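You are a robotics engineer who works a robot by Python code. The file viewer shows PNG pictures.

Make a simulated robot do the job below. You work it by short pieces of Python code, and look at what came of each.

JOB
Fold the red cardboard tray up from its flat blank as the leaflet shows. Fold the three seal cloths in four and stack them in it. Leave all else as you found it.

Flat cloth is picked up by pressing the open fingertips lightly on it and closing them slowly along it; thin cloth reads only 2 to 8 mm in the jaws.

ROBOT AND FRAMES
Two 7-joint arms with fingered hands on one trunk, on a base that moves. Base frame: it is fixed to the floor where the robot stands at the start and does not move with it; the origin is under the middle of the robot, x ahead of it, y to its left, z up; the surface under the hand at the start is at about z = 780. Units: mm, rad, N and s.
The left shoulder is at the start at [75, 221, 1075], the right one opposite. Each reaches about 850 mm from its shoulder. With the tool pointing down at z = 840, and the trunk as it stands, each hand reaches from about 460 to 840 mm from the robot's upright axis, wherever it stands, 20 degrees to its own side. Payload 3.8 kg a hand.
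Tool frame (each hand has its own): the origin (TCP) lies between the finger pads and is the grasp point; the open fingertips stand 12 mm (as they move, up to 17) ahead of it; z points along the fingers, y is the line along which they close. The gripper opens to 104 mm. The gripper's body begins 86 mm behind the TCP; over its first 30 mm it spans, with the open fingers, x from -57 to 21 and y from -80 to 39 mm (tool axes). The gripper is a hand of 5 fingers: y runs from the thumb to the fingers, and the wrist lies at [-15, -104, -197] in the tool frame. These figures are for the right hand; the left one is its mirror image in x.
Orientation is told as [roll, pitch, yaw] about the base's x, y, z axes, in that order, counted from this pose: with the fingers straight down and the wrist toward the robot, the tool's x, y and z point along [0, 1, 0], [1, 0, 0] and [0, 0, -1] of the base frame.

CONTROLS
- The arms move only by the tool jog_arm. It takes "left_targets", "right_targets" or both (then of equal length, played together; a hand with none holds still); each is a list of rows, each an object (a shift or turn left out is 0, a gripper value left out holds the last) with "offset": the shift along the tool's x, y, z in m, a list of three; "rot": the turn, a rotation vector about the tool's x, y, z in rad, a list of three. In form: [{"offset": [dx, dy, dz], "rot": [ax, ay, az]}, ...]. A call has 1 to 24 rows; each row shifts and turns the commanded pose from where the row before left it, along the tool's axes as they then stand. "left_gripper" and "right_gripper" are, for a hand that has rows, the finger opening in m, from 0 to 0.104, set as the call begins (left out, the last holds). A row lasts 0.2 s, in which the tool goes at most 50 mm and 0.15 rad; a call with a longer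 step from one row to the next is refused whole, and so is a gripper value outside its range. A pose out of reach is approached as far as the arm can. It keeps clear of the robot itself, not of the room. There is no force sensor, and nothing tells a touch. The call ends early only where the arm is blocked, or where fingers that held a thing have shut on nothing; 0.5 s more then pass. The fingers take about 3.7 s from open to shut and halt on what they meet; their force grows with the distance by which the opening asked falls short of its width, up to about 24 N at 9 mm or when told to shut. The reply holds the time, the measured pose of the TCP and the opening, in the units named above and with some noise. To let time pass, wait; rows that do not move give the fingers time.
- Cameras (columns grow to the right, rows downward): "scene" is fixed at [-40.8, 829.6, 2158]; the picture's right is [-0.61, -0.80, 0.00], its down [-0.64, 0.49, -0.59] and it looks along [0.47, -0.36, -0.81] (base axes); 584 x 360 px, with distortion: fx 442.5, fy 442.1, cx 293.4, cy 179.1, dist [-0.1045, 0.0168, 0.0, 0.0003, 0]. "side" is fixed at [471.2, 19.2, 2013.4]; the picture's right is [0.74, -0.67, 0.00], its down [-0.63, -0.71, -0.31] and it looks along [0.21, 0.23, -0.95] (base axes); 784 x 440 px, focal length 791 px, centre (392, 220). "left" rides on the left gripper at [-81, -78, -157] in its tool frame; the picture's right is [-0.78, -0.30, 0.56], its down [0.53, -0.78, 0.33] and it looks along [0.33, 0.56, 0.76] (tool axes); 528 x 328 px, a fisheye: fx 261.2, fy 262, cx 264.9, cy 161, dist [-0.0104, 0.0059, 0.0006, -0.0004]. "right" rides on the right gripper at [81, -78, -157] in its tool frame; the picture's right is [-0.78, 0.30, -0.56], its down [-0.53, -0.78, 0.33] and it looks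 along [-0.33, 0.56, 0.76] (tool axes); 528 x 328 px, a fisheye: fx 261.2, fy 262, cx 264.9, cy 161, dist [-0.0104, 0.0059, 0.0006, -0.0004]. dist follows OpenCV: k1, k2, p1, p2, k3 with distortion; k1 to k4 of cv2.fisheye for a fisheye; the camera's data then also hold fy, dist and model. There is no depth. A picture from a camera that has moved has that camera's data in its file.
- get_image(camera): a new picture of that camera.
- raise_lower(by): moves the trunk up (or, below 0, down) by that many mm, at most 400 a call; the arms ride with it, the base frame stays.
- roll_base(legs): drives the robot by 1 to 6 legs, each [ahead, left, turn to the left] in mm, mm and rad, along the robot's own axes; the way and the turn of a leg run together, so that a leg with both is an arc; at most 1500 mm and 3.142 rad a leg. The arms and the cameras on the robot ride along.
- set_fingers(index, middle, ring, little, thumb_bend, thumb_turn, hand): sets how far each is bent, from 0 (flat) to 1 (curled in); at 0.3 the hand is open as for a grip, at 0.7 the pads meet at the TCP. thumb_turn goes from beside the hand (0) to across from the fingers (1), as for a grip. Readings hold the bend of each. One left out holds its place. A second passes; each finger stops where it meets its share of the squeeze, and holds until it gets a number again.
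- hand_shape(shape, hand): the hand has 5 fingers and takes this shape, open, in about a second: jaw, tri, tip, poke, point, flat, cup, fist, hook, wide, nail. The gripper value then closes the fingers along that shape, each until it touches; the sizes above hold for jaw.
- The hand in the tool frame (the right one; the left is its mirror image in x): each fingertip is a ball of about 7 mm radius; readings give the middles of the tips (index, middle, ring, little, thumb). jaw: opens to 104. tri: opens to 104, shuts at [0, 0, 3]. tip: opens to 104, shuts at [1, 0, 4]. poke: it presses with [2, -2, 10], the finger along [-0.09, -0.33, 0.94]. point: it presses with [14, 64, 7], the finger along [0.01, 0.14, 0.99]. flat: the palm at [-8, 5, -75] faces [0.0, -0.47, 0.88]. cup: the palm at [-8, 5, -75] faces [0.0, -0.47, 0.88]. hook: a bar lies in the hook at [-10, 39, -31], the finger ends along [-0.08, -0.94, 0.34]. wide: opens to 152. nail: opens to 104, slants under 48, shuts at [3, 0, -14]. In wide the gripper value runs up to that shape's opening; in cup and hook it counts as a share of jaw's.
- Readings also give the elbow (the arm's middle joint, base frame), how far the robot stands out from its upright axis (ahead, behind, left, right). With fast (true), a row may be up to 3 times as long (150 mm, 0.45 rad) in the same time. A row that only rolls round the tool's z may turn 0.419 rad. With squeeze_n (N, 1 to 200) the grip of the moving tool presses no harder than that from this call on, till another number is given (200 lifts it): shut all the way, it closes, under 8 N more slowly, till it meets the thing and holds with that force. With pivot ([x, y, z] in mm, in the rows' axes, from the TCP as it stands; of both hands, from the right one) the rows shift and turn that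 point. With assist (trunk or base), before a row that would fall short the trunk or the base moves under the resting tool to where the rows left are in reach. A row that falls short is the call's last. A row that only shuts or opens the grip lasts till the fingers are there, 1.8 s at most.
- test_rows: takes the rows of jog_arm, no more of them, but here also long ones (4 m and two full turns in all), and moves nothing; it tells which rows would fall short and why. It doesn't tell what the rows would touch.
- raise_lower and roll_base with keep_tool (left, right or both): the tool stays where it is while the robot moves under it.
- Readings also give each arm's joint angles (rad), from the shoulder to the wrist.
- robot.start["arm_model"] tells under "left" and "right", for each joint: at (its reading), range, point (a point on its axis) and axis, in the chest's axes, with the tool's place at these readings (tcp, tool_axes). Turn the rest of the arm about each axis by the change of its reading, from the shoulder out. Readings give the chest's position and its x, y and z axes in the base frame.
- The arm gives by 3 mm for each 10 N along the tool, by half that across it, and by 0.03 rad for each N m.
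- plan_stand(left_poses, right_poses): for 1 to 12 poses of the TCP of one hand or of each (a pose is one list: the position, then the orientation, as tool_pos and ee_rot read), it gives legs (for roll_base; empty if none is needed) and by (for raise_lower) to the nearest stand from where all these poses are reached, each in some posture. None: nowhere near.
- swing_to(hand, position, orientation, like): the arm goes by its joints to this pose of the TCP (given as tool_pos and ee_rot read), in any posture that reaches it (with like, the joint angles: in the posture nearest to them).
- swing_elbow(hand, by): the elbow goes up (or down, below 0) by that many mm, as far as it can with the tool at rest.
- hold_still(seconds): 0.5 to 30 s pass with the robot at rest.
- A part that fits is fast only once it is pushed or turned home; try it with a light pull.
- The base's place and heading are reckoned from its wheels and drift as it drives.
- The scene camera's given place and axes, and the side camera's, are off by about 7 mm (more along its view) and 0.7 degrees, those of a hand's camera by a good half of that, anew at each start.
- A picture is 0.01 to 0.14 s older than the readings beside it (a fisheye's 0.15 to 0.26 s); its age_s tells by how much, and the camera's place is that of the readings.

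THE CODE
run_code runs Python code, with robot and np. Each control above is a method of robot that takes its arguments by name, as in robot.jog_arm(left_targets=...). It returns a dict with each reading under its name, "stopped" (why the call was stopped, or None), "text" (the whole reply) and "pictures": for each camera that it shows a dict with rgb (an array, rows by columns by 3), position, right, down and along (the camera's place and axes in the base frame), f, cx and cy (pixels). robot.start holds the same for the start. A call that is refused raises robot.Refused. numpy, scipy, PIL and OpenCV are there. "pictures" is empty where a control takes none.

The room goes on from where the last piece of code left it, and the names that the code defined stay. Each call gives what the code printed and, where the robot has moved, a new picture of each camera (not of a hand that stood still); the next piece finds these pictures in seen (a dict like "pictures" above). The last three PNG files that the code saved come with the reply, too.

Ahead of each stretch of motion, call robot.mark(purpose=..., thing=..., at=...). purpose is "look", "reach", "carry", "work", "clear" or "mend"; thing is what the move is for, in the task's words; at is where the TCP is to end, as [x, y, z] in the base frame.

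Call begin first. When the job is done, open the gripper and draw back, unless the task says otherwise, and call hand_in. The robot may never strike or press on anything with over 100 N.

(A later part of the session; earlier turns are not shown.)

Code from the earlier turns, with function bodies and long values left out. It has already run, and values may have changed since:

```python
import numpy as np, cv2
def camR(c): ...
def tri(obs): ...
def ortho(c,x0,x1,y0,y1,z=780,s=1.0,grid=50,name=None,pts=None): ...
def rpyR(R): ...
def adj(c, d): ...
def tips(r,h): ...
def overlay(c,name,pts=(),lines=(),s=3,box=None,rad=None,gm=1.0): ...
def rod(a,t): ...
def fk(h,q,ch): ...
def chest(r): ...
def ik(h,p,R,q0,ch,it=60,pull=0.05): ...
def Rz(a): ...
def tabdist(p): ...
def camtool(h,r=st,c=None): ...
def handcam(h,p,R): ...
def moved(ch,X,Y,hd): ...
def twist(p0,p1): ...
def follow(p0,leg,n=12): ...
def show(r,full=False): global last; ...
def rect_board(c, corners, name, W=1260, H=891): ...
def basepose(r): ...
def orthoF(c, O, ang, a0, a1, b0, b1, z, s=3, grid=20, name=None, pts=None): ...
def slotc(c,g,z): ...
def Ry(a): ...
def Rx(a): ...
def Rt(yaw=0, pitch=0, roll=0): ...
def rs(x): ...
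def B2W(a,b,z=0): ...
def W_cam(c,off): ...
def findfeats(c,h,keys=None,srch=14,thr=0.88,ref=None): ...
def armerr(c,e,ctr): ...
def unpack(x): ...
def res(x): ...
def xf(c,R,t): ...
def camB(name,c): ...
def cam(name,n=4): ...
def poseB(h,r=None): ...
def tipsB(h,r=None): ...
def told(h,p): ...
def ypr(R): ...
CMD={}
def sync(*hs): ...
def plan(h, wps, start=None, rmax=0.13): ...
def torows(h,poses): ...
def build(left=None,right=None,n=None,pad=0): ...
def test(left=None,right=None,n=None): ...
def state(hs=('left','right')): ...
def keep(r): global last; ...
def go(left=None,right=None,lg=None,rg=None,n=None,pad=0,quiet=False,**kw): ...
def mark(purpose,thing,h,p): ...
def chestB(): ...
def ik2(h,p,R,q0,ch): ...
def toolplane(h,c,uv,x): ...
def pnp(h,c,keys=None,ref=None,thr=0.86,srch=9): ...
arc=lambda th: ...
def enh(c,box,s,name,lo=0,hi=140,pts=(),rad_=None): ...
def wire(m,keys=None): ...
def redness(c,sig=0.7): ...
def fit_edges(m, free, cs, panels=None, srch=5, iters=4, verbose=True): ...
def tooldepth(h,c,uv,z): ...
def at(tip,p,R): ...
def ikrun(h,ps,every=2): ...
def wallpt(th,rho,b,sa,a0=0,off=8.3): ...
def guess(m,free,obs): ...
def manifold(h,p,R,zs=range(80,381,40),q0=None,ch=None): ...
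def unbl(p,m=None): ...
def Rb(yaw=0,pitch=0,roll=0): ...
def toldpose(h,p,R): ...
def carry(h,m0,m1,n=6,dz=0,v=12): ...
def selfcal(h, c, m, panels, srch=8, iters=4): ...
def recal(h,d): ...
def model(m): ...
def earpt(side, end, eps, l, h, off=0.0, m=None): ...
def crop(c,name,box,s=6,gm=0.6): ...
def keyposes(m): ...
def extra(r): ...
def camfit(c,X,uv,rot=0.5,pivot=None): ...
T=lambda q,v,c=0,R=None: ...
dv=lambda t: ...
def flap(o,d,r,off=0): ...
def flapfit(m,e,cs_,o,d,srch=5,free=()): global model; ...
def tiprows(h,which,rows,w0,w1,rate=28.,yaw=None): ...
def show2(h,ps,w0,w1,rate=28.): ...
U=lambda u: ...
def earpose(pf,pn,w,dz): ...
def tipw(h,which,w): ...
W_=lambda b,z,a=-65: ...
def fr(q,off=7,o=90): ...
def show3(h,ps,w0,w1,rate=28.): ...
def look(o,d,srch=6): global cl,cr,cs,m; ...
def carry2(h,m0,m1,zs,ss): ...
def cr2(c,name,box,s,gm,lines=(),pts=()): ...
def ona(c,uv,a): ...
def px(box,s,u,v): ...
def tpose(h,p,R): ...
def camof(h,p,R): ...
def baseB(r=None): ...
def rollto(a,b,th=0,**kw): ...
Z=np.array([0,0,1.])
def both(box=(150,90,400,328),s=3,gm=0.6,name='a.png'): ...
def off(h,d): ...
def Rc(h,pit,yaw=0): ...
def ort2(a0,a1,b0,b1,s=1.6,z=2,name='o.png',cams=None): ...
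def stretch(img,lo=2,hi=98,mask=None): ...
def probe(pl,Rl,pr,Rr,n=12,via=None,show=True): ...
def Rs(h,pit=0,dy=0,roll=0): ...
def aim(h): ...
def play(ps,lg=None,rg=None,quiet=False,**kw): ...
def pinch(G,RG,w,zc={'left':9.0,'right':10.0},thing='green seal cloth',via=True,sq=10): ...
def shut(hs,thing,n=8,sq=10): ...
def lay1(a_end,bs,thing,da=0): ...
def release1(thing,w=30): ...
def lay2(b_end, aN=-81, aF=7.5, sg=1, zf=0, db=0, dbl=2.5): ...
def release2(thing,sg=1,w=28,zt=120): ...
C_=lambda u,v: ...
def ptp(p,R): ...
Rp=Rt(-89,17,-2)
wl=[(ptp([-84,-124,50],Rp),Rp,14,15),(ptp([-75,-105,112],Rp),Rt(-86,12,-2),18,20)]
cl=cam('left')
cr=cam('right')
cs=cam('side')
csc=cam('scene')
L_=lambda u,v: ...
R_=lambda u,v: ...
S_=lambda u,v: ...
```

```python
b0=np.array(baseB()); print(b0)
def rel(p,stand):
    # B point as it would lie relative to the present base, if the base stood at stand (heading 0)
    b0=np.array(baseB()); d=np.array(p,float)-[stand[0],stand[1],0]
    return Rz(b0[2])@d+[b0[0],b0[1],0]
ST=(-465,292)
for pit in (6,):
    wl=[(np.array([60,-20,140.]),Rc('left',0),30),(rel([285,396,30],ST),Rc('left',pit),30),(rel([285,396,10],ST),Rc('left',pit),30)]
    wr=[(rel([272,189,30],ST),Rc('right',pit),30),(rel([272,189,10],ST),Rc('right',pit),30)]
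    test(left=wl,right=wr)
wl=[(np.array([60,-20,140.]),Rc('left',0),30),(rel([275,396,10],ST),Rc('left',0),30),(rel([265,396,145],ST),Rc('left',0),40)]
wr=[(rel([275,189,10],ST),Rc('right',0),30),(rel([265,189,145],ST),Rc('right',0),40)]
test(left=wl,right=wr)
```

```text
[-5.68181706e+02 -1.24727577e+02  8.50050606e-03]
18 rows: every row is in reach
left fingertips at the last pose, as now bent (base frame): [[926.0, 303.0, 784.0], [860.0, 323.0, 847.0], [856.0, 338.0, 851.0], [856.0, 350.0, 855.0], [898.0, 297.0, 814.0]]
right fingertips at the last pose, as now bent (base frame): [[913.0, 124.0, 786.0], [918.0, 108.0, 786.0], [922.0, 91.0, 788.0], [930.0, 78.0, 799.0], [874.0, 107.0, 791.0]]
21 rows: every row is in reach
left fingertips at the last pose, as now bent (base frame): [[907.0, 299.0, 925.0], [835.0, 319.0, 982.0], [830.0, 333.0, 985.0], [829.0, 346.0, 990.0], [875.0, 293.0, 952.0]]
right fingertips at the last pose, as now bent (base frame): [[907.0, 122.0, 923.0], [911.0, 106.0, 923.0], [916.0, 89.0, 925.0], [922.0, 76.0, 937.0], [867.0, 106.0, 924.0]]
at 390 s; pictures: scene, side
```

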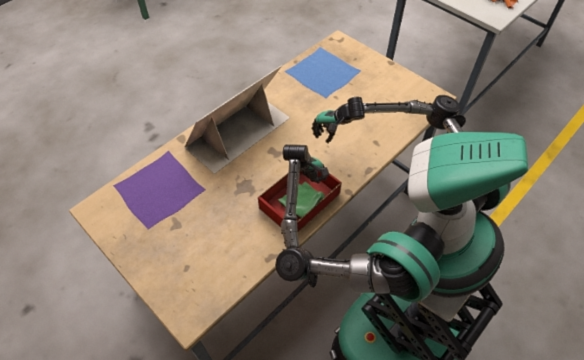

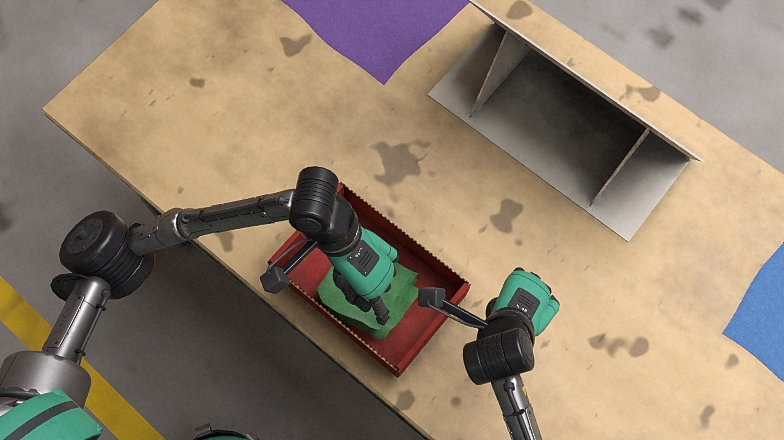

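```python
wl=[(np.array([-20,-32,145.]),Rt(-50,7,-2),16,20),(np.array([50,-22,150.]),Rc('left',2),16)]
mark('reach','purple seal cloth',h='left',p=wl[-1][0]+[103,417,0])
keep(robot.hand_shape(shape='jaw',hand='left'))
go(left=wl,lg=28,pad=0)
rollto(ST[0],ST[1],0)
state()
cl=cam('left'); cr=cam('right'); cs=cam('side'); csc=cam('scene')
ort2(40,600,60,520,s=1.5,z=1,name='a.png')
eR=pnp('right',cr,keys=['st1','st2','st3','st4'],srch=14); eL=pnp('left',cl,keys=['st1','st2','st3','st4'],srch=14)
```

```text
left p [ 50.8 -22.  149.7] ypr [-4.4  2.2 -3. ] err [ 0.8  0.  -0.3] [0.  0.2 0.1] w 27.2 q [ 1.34  0.54 -0.82  1.71  0.79 -1.62  0.74]
   tips [[71.0, -29.6, 145.5], [72.8, -12.9, 144.3], [75.1, 3.3, 147.4], [77.7, 20.3, 159.3], [29.4, -20.3, 147.2]]
leg [ 1.04952e+02  4.16287e+02 -9.00000e-03] now [-4.63801e+02  2.97244e+02  1.20000e-02] None []
left p [153.6 407.2 149.9] ypr [-4.2  2.2 -2.9] err [0. 0. 0.] [0. 0. 0.] w 27.2 q [ 1.34  0.54 -0.82  1.71  0.79 -1.62  0.74]
   tips [[173.7, 399.7, 145.7], [175.5, 416.4, 144.5], [177.7, 432.6, 147.6], [180.2, 449.6, 159.5], [132.1, 408.8, 147.4]]
right p [149.7 194.4 149.1] ypr [4.9 0.  3. ] err [0. 0. 0.] [0. 0. 0.] w 29.2 q [ 1.72  0.71 -1.32  1.73  1.05 -1.35  0.96]
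   tips [[170.0, 202.2, 146.4], [172.2, 185.5, 145.0], [172.9, 168.8, 147.2], [177.3, 154.7, 159.3], [127.8, 193.2, 146.2]]
right ['st1', 'st2'] shift [ 1.6 -5.2  0.4] turn [-0.03  0.02 -0.22] cost 1.0
left ['st1', 'st2'] shift [ 1.  -8.1  0.7] turn [-0.11 -0.08  0.27] cost 1.9
at 397 s; pictures: scene, right, left, side, _o.png, a.png
```

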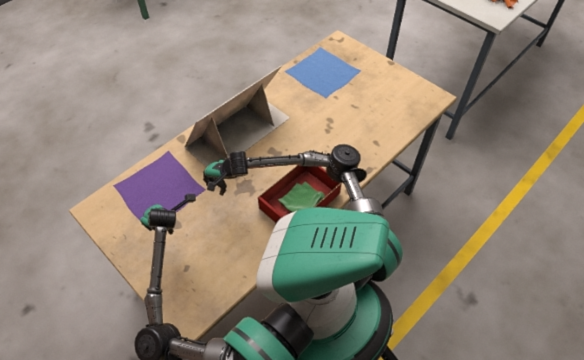

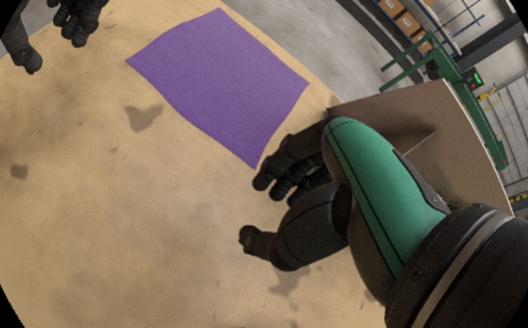

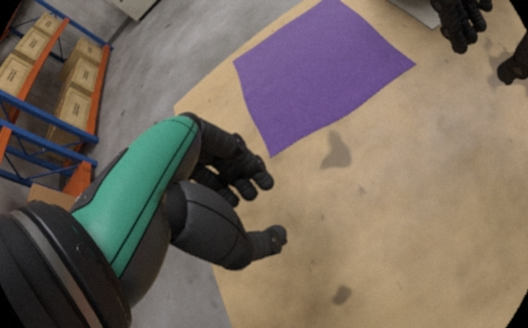

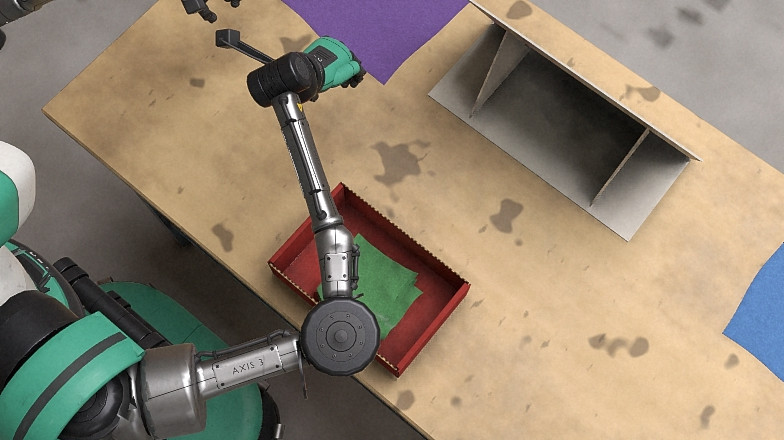

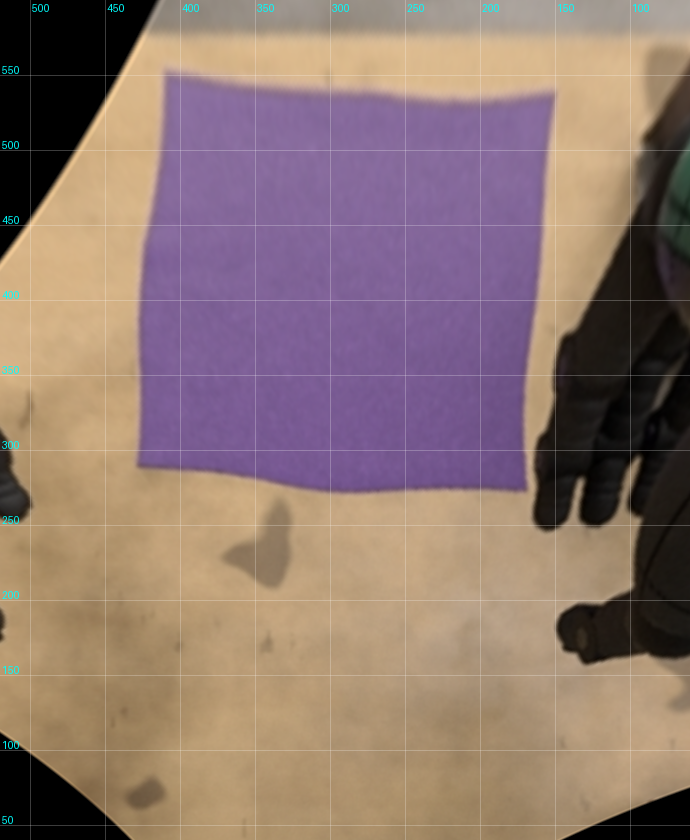

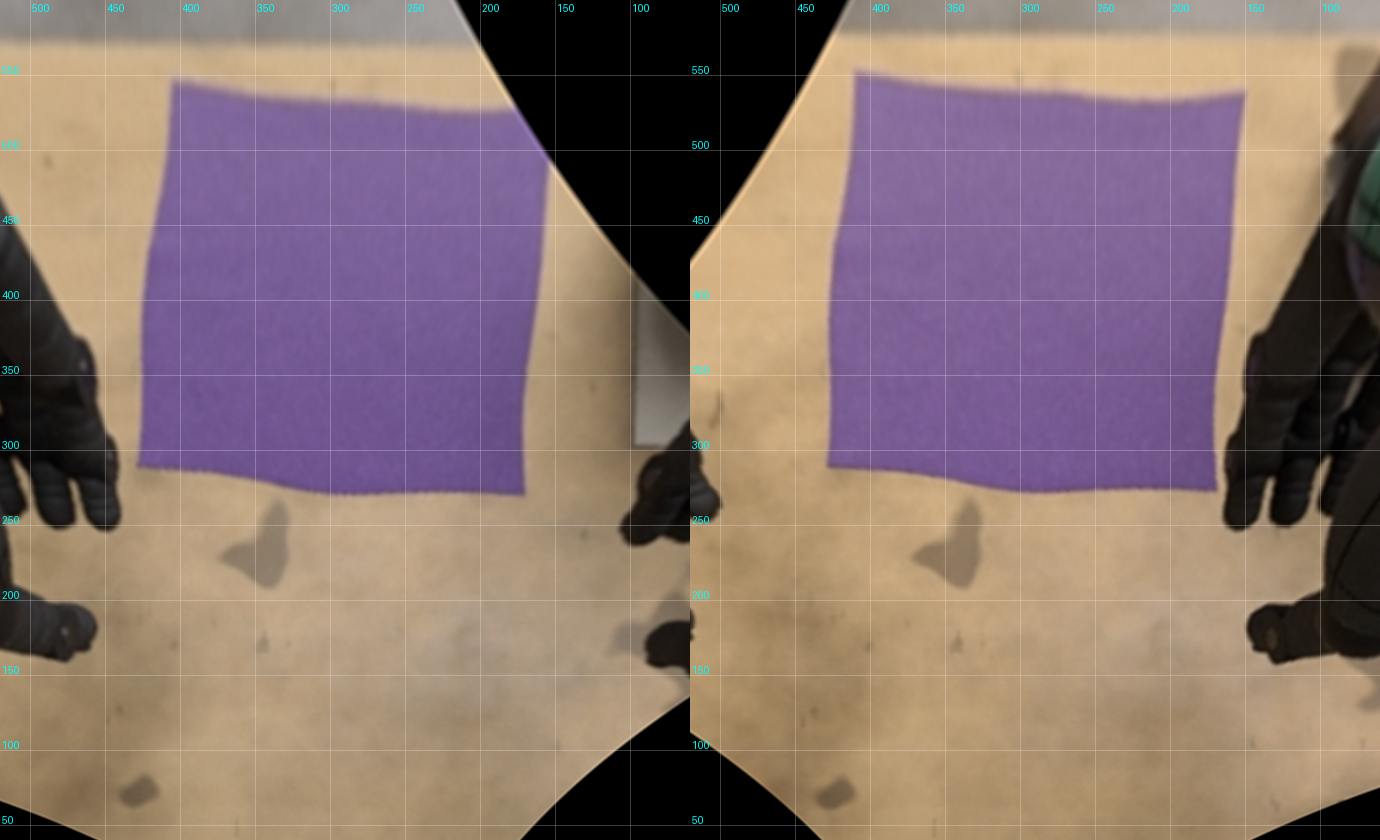

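```python
recal('right',[1.5,-5.5,0]); recal('left',[1,-7,0])
GD={'left':np.array([283,394,0.]),'right':np.array([269,192,0.])}
wp={h:[(GD[h]+[-12,0,48],Rc(h,6),22,18),(GD[h]+21*Z,Rc(h,6),10),(GD[h]+11.5*Z,Rc(h,6),4)] for h in GD}
mark('reach','purple seal cloth',h='right',p=wp['right'][-1][0])
go(**wp,pad=1)
cl=cam('left'); cr=cam('right')
both(name='a.png')
print([l for l in last['text'].split('\n') if 'elbow' in l])
```

```text
left p [282.4 394.6  11.6] ypr [-4.5  5.8 -3. ] err [-0.6  0.6  0.1] [ 0.  -0.2  0. ] w 27.2 q [ 1.4   0.18 -0.9   0.8   0.72 -1.16  0.4 ]
   tips [[302.2, 387.0, 6.1], [304.0, 403.7, 4.9], [306.5, 419.8, 7.9], [309.8, 436.8, 19.7], [260.8, 396.3, 10.5]]
right p [269.6 192.3  14.7] ypr [4.8 5.5 3.1] err [0.6 0.3 3.2] [ 0.1 -0.5  0.3] w 29.2 q [ 1.59  0.31 -1.39  0.89  1.1  -1.03  0.58]
   tips [[289.1, 200.1, 9.1], [289.9, 183.8, 9.1], [292.6, 166.6, 10.7], [298.0, 152.5, 22.4], [247.6, 191.1, 13.9]]
['left_elbow: [478.0, 814.1, 979.9]', 'right_elbow: [583.0, 293.0, 1020.0]']
at 400 s; pictures: scene, right, left, side, a.png
```

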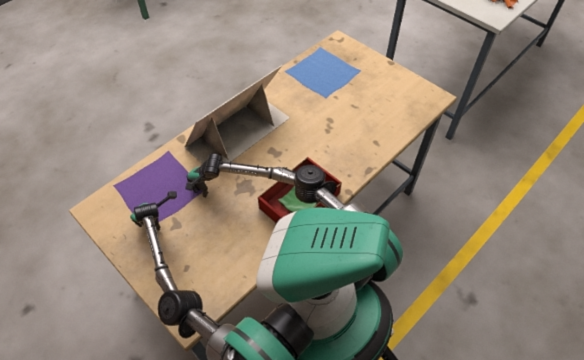

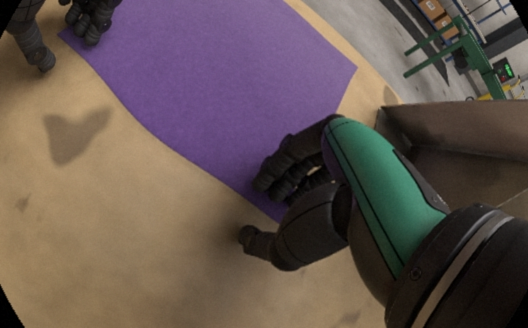

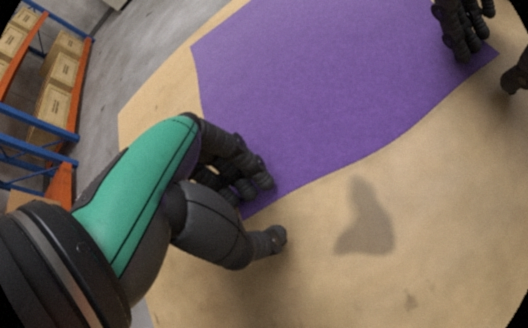

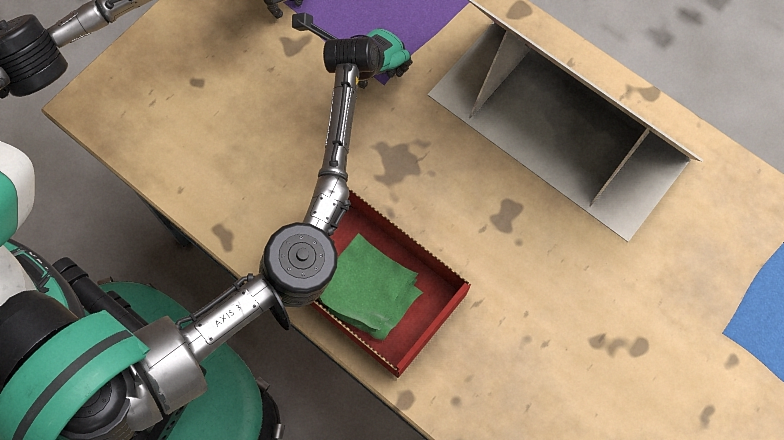

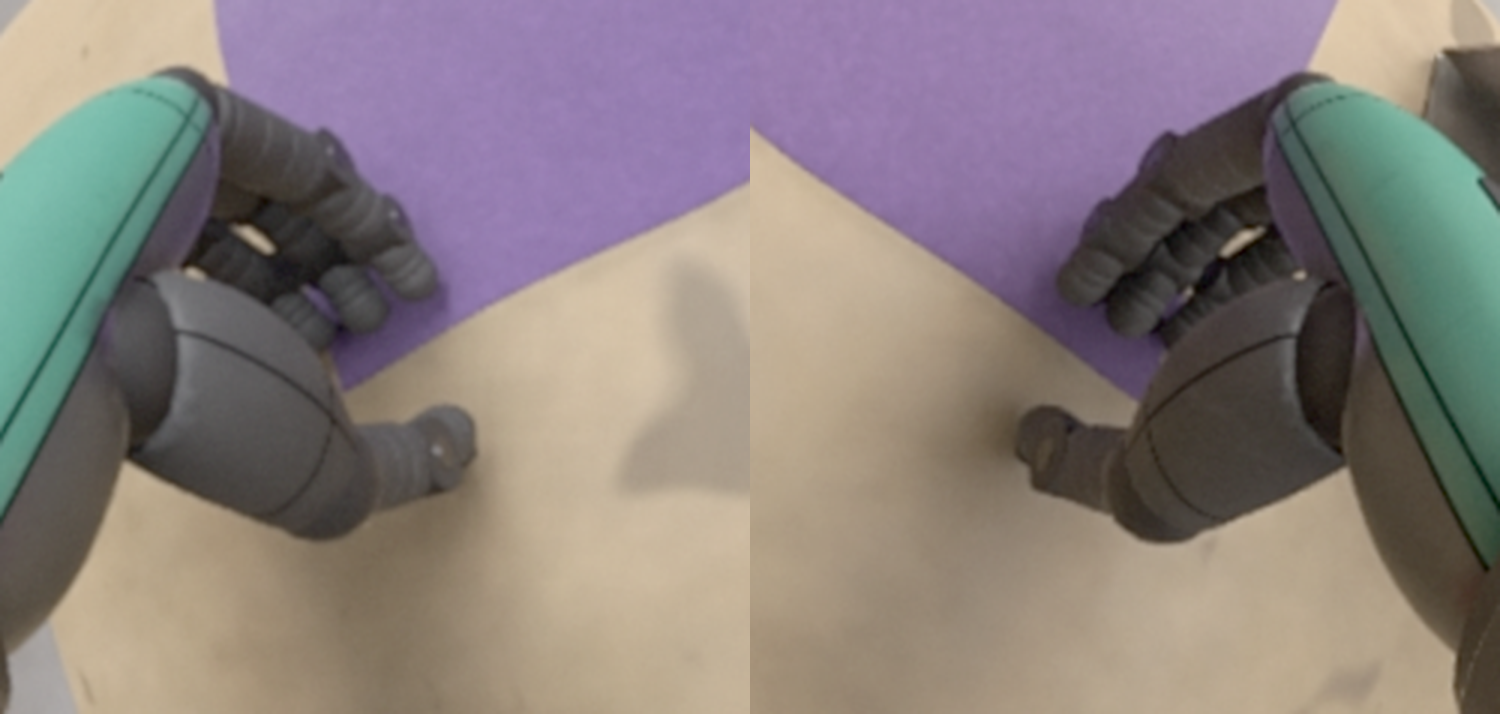

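```python
go(left=[(off('left',[0,0,-4]),None,2.5)],pad=1)
```

```text
left p [282.8 394.3  10.2] ypr [-4.6  5.6 -3. ] err [-0.2  0.3  2.7] [-0.  -0.4 -0.1] w 29.2 q [ 1.4   0.18 -0.9   0.79  0.72 -1.15  0.4 ]
   tips [[303.7, 385.8, 6.1], [304.2, 403.6, 4.5], [306.9, 419.6, 6.6], [310.2, 436.5, 18.4], [261.2, 396.1, 9.0]]
at 402 s; pictures: scene, side
```

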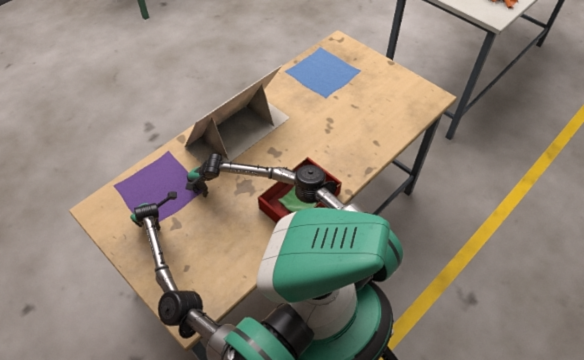

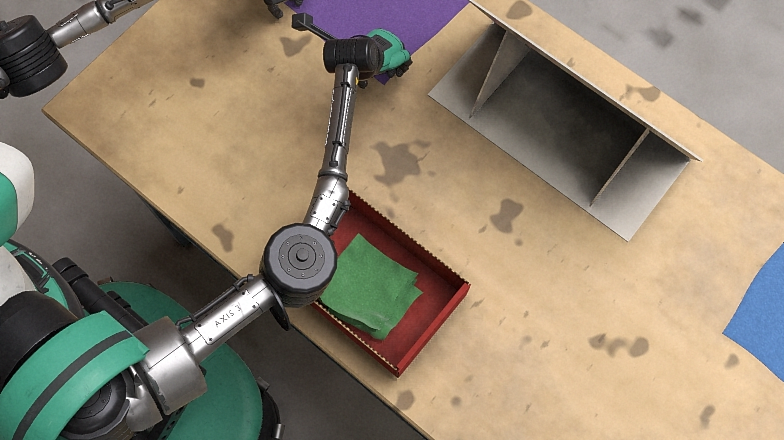

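```python
wl=[(np.array([124,394.3,9.0]),None,12)]; wr=[(np.array([124,191.9,11.7]),None,12)]
mark('carry','purple seal cloth',h='right',p=wr[-1][0])
go(left=wl,right=wr,pad=1)
cl=cam('left'); cr=cam('right'); csc=cam('scene')
ort2(80,460,110,480,s=1.9,z=1,name='a.png')
ortho(csc,80,460,110,480,z=1,s=1.9,name='b.png')
```

```text
left p [124.7 394.5  12.7] ypr [-4.4  5.3 -3.2] err [0.7 0.2 3.7] [-0.3 -0.7  0.1] w 26.9 q [ 1.09  0.6  -0.91  1.77  0.67 -1.42  0.81]
   tips [[145.1, 387.3, 7.1], [144.5, 403.4, 6.5], [148.8, 419.8, 9.1], [152.0, 436.8, 20.9], [103.1, 396.2, 11.4]]
right p [123.9 191.5  15.4] ypr [4.7 5.3 3. ] err [-0.1 -0.4  3.7] [ 0.  -0.7  0.2] w 28.9 q [ 1.51  0.72 -1.42  1.75  0.91 -1.22  1.04]
   tips [[144.3, 200.4, 9.8], [145.4, 182.4, 8.6], [146.8, 165.8, 11.6], [152.2, 151.7, 23.3], [101.8, 190.4, 14.5]]
at 405 s; pictures: scene, right, left, side, _o.png, a.png, b.png
```

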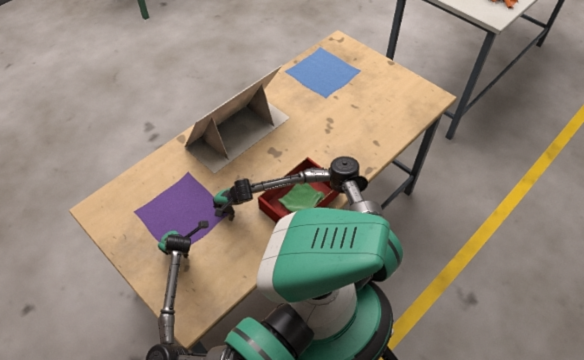

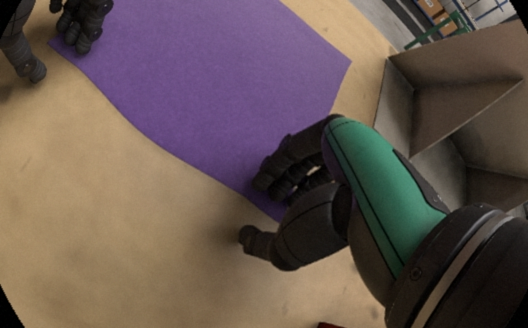

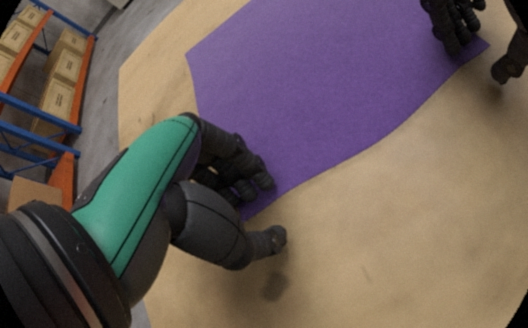

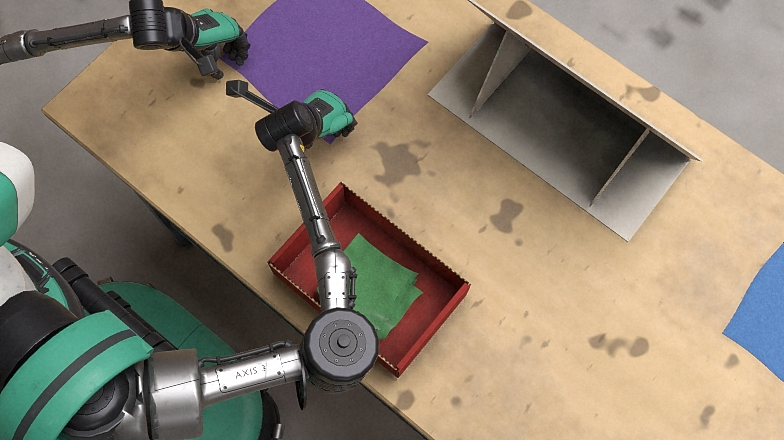

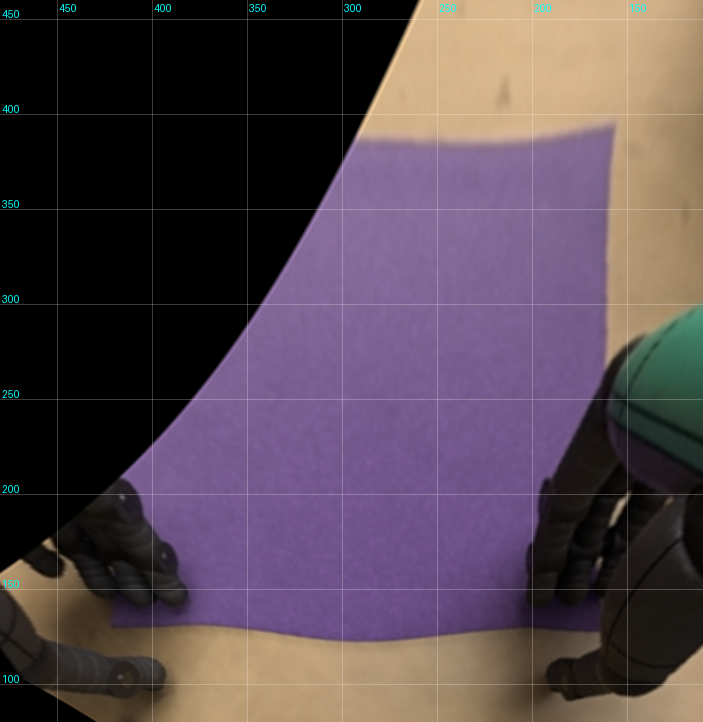

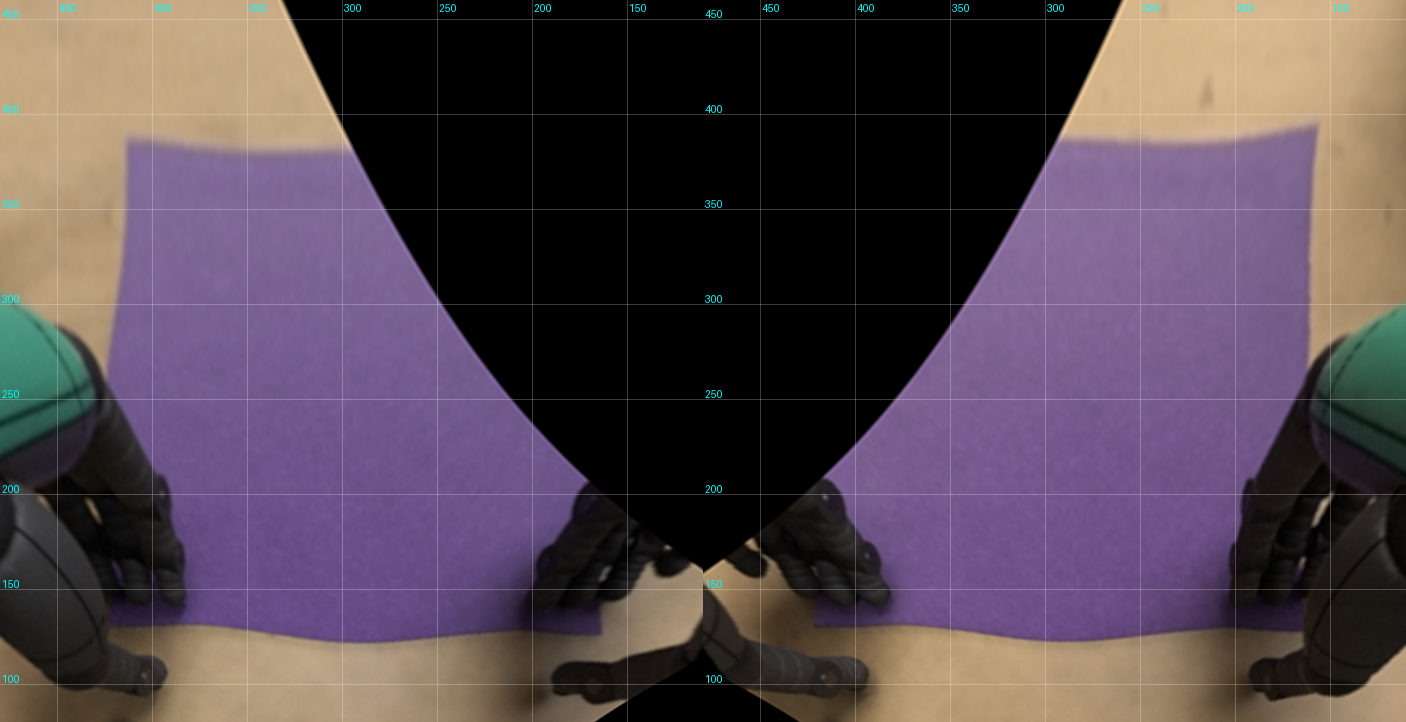

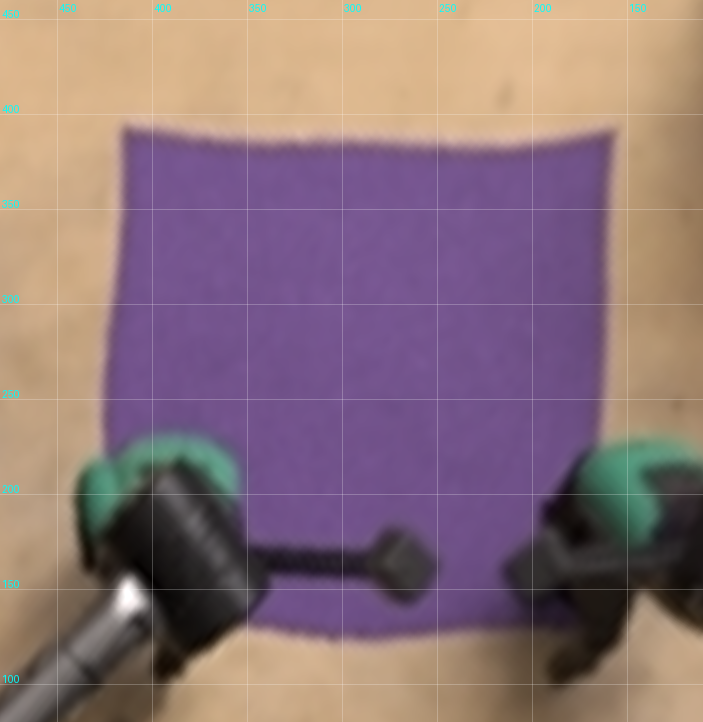

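```python
G={'left':np.array([267,397,0.]),'right':np.array([264.5,188,0.])}; RG={h:Rc(h,0) for h in G}
zc={'left':7.5,'right':10.8}
wp={h:[(off(h,[2,0,14]),None,7,4),((G[h]+CMD[h][0]*[1,1,0])/2+42*Z,Rc(h,3),20,30),(G[h]+[-4,0,28],RG[h],18,8),(G[h]+(zc[h]+9)*Z,RG[h],8),(G[h]+zc[h]*Z,RG[h],4)] for h in G}
mark('reach','purple seal cloth',h='right',p=wp['right'][-1][0])
go(**wp,pad=1)
cl=cam('left'); cr=cam('right'); csc=cam('scene')
ort2(80,460,110,480,s=1.9,z=1,name='a.png')
```

```text
left p [266.4 397.6   9.4] ypr [-4.5 -0.1 -3. ] err [-0.6  0.6  1.9] [ 0.  -0.1  0. ] w 27.5 q [ 1.29  0.32 -0.91  1.1   0.65 -1.13  0.53]
   tips [[287.2, 390.3, 5.7], [289.1, 406.9, 4.7], [290.7, 422.8, 8.0], [292.9, 439.8, 20.0], [245.1, 399.3, 6.0]]
right p [264.4 187.3  12.7] ypr [ 4.6 -0.1  3.1] err [-0.1 -0.7  1.9] [ 0.1 -0.   0.1] w 27.2 q [ 1.54  0.42 -1.38  1.08  0.96 -0.98  0.72]
   tips [[281.0, 194.6, 10.5], [285.8, 178.7, 8.8], [282.8, 160.2, 11.0], [287.0, 146.1, 23.3], [250.0, 187.9, 11.9]]
at 409 s; pictures: scene, right, left, side, _o.png, a.png
```

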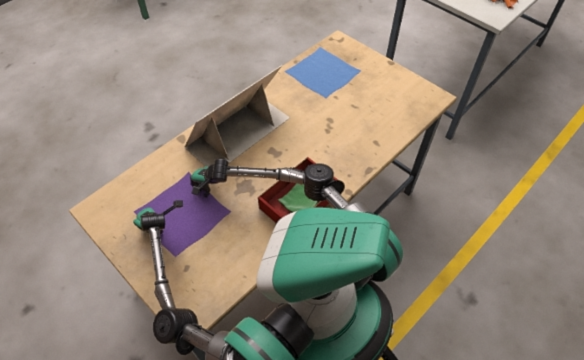

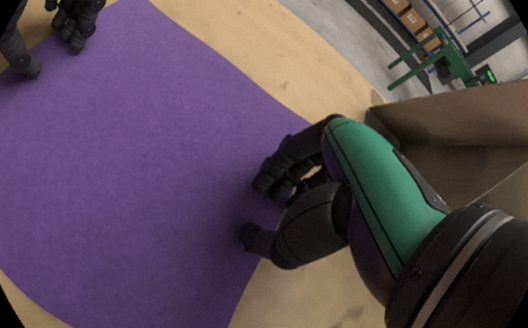

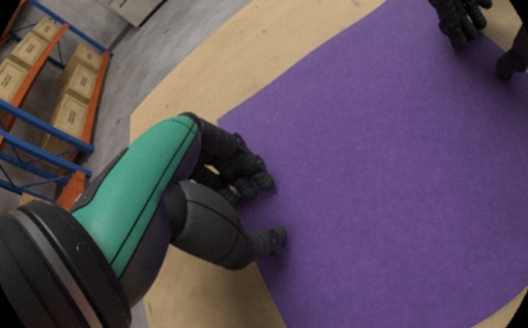

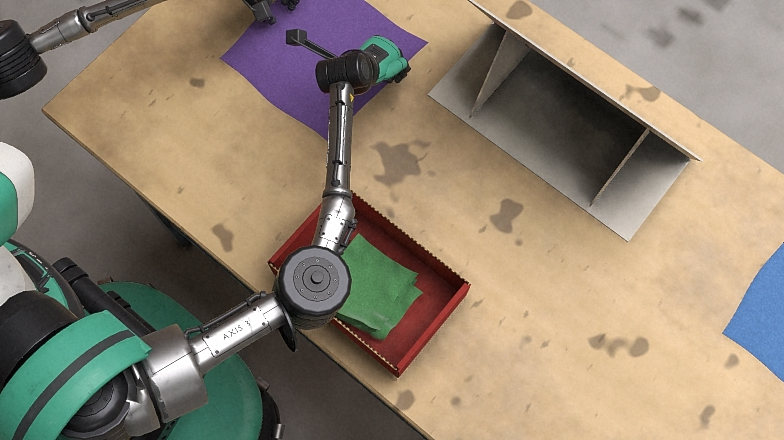

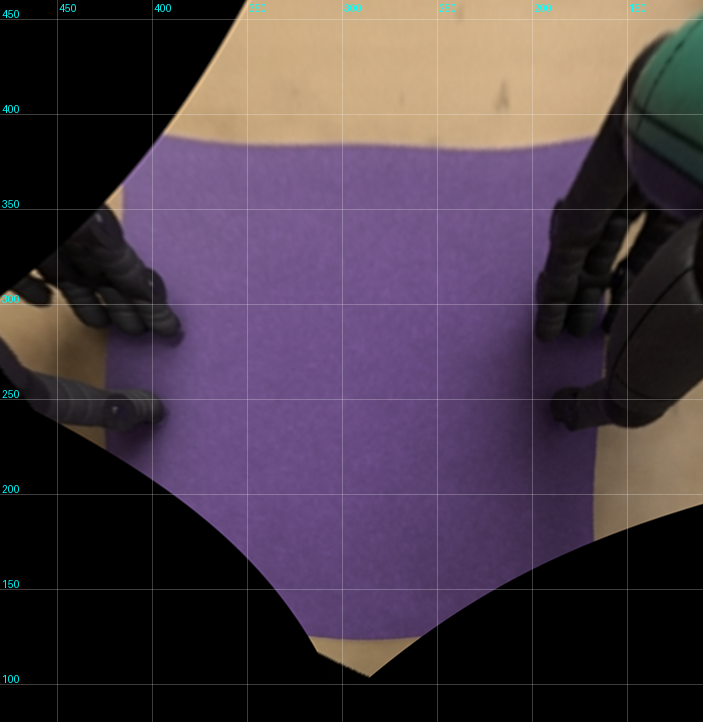

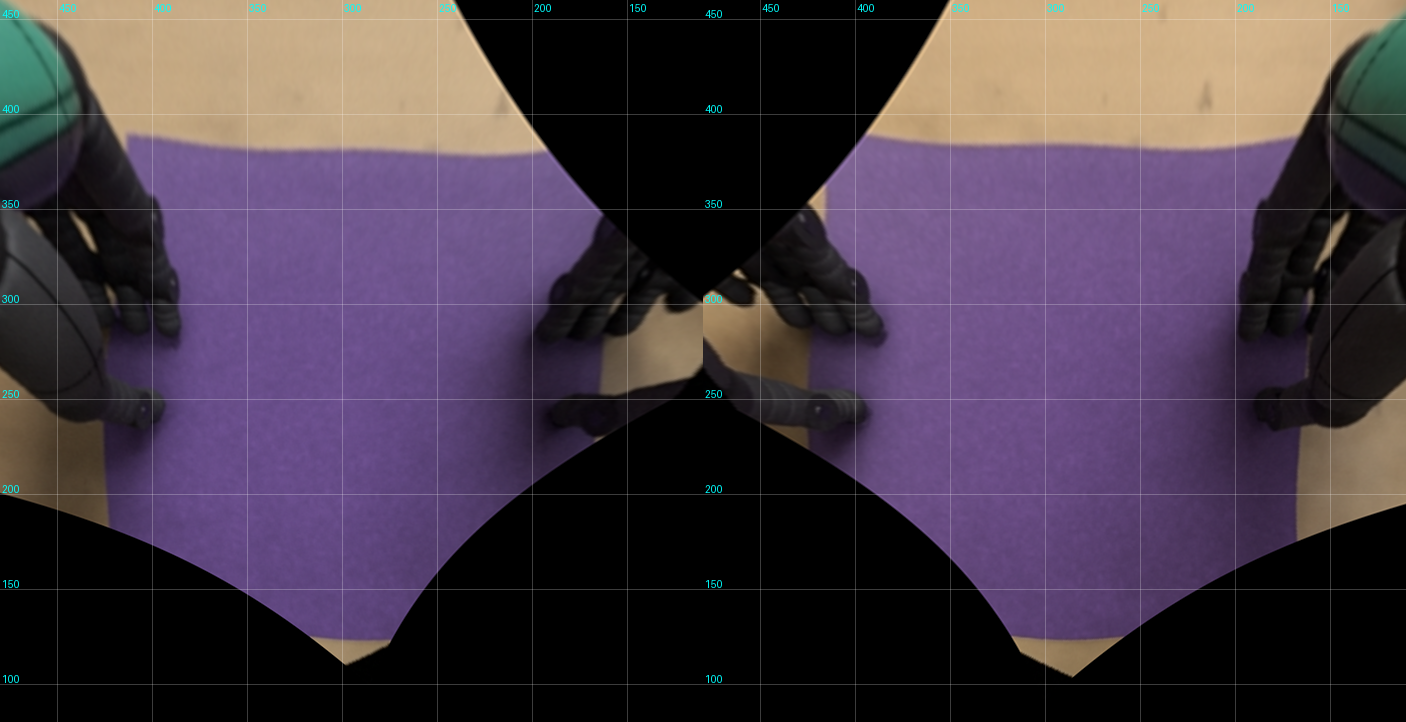

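```python
shut(['left','right'],'purple seal cloth')
wp={h:[(off(h,[0,-sg*1.0,22]),None,6),(off(h,[0,-sg*1.5,90]),None,14),(off(h,[-2,-sg*1.5,140]),None,14)] for h,sg in(('left',1),('right',-1))}
mark('work','purple seal cloth',h='right',p=wp['right'][-1][0])
go(**wp,pad=1)
cl=cam('left'); cr=cam('right'); csc=cam('scene'); cs=cam('side')
both(box=(0,0,400,328),s=2,name='a.png')
crop(csc,'b.png',(120,130,260,270),s=6,gm=0.8)
```

```text
left p [265.7 396.3   9.7] ypr [-4.6 -0.1 -3.1] err [-1.3 -0.7  2.2] [-0.1 -0.1 -0.1] w 0.0 q [ 1.29  0.32 -0.91  1.1   0.65 -1.13  0.53]
   tips [[268.1, 389.8, 5.4], [270.7, 406.8, 5.6], [267.3, 423.4, 7.5], [271.1, 439.8, 19.7], [256.3, 396.6, 5.6]]
right p [262.8 187.8  13.8] ypr [ 4.6 -0.1  3.2] err [-1.7 -0.2  3. ] [ 0.2 -0.1  0.1] w 0.0 q [ 1.54  0.42 -1.38  1.09  0.96 -0.98  0.72]
   tips [[267.2, 194.9, 9.6], [266.9, 177.0, 8.6], [263.7, 160.4, 12.1], [268.8, 145.4, 23.2], [254.6, 187.7, 8.6]]
left p [264.4 396.2 148.3] ypr [-4.6 -0.1 -2.8] err [-0.6  0.7  0.8] [ 0.2 -0.1 -0.1] w 0.0 q [ 1.5   0.32 -0.85  1.15  0.74 -1.39  0.51]
   tips [[264.8, 390.4, 143.8], [269.4, 406.8, 144.3], [266.0, 423.3, 146.3], [269.8, 439.7, 158.6], [257.9, 397.2, 145.3]]
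right p [261.8 188.9 151.3] ypr [4.6 0.1 3.3] err [-0.7 -0.6  0.5] [0.3 0.1 0.1] w 0.0 q [ 1.76  0.43 -1.32  1.13  1.1  -1.21  0.66]
   tips [[266.2, 196.0, 147.1], [266.8, 178.8, 146.7], [262.7, 161.5, 149.6], [267.8, 146.5, 160.6], [254.9, 188.0, 147.3]]
at 416 s; pictures: scene, right, left, side, a.png, b.png
```

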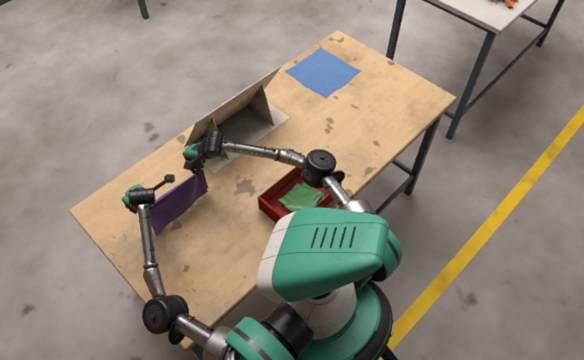

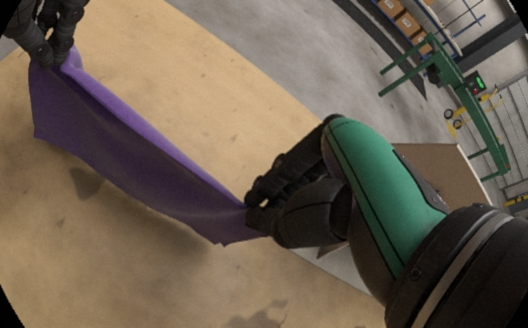

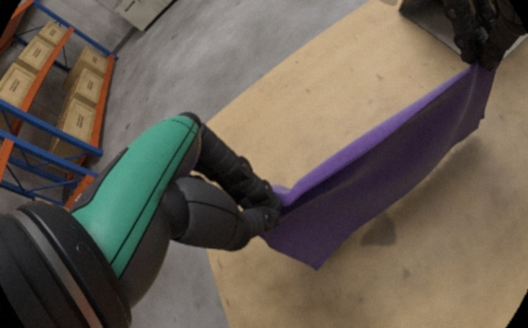

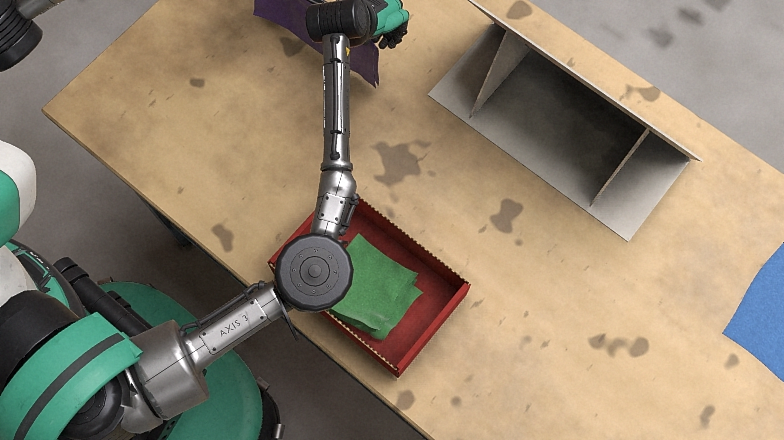

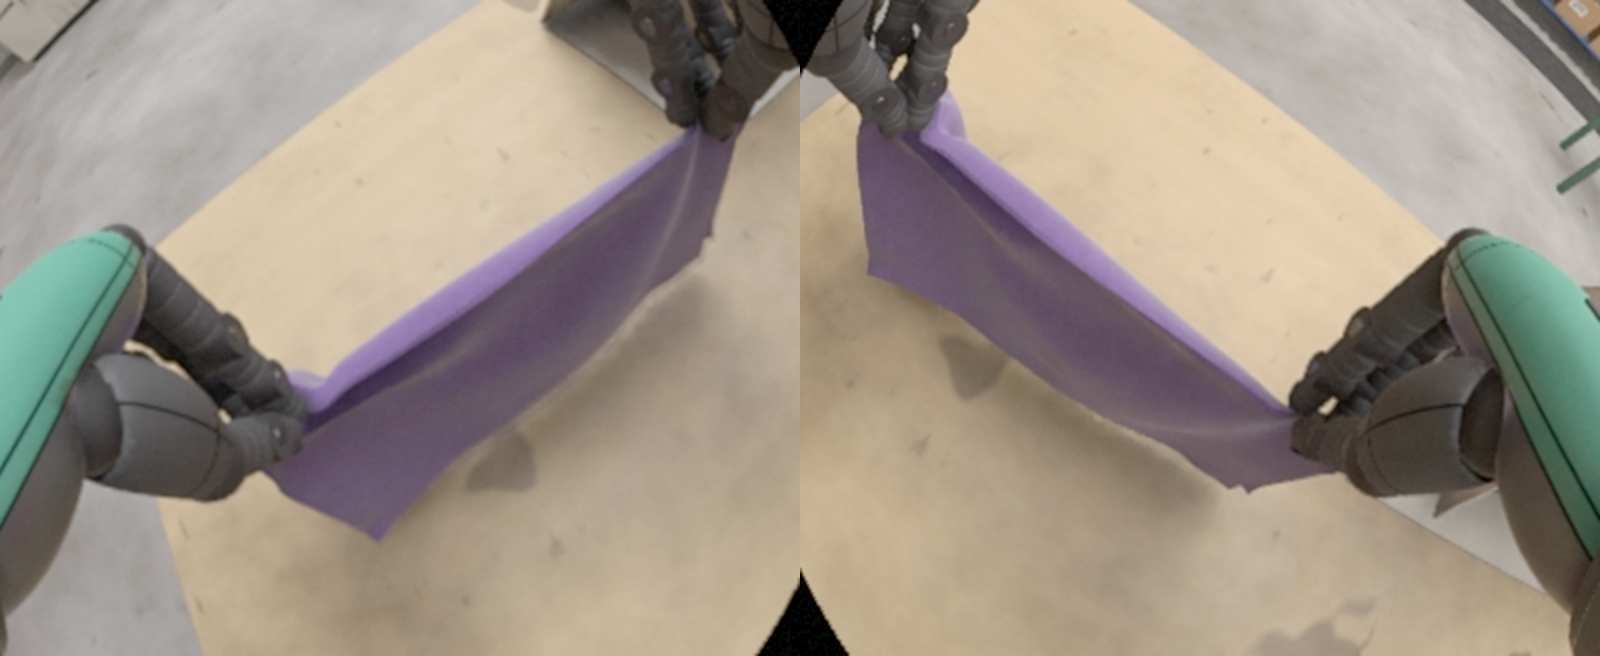

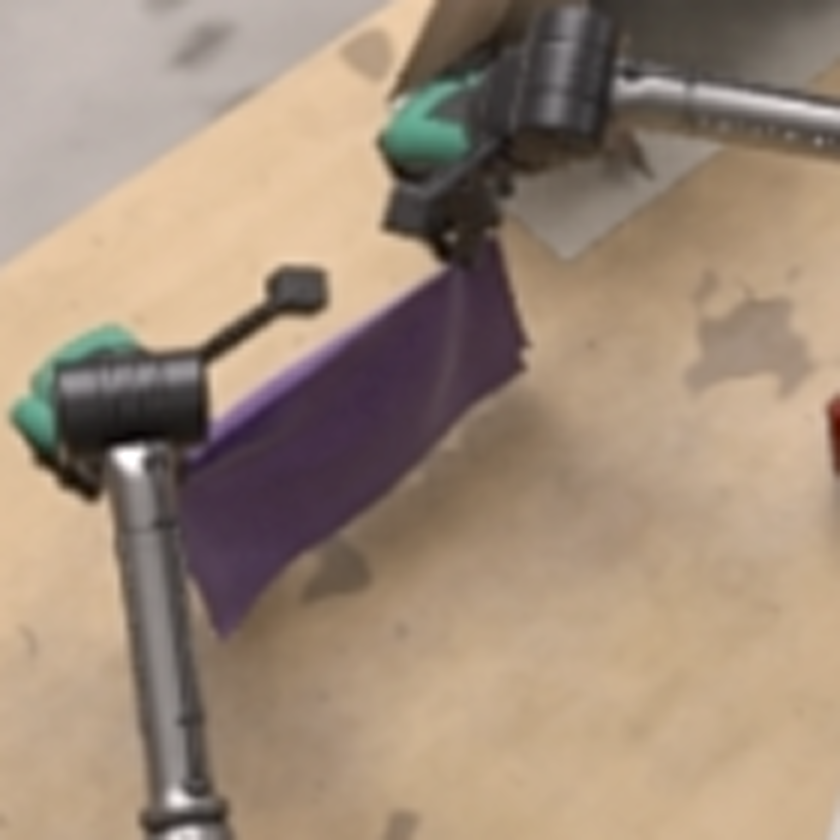

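```python
lay1(66,{'left':395.5,'right':189.5},'purple seal cloth')
print([l for l in last['text'].split('\n') if 'elbow' in l])
cl=cam('left'); cr=cam('right'); csc=cam('scene'); cs=cam('side')
both(box=(0,0,400,328),s=2,name='a.png')
ort2(20,260,120,470,s=2,z=3,name='b.png',cams=(cs,csc))
```

```text
left p [ 65.6 396.2  17.6] ypr [ -4.5 -24.9  -3.3] err [-0.4  0.7  0.6] [-0.3  0.2 -0.1] w 0.0 q [ 0.72  0.88 -0.96  2.27 -0.04 -1.15  1.2 ]
   tips [[67.8, 390.3, 13.9], [71.9, 406.6, 15.6], [68.2, 423.2, 15.3], [66.7, 440.1, 27.4], [60.1, 397.4, 12.1]]
right p [ 65.7 188.9  17. ] ypr [  4.4 -24.7   2.9] err [-0.3 -0.6  0. ] [-0.1  0.3 -0.1] w 0.0 q [ 1.3   0.96 -1.53  2.25  0.02 -1.19  1.54]
   tips [[71.4, 196.1, 15.2], [72.2, 178.9, 14.7], [67.3, 161.6, 15.0], [67.4, 146.3, 26.8], [61.1, 188.2, 10.5]]
['left_elbow: [284.1, 960.0, 901.2]', 'right_elbow: [502.0, 112.0, 983.1]']
at 420 s; pictures: scene, right, left, side, a.png, _o.png, b.png
```

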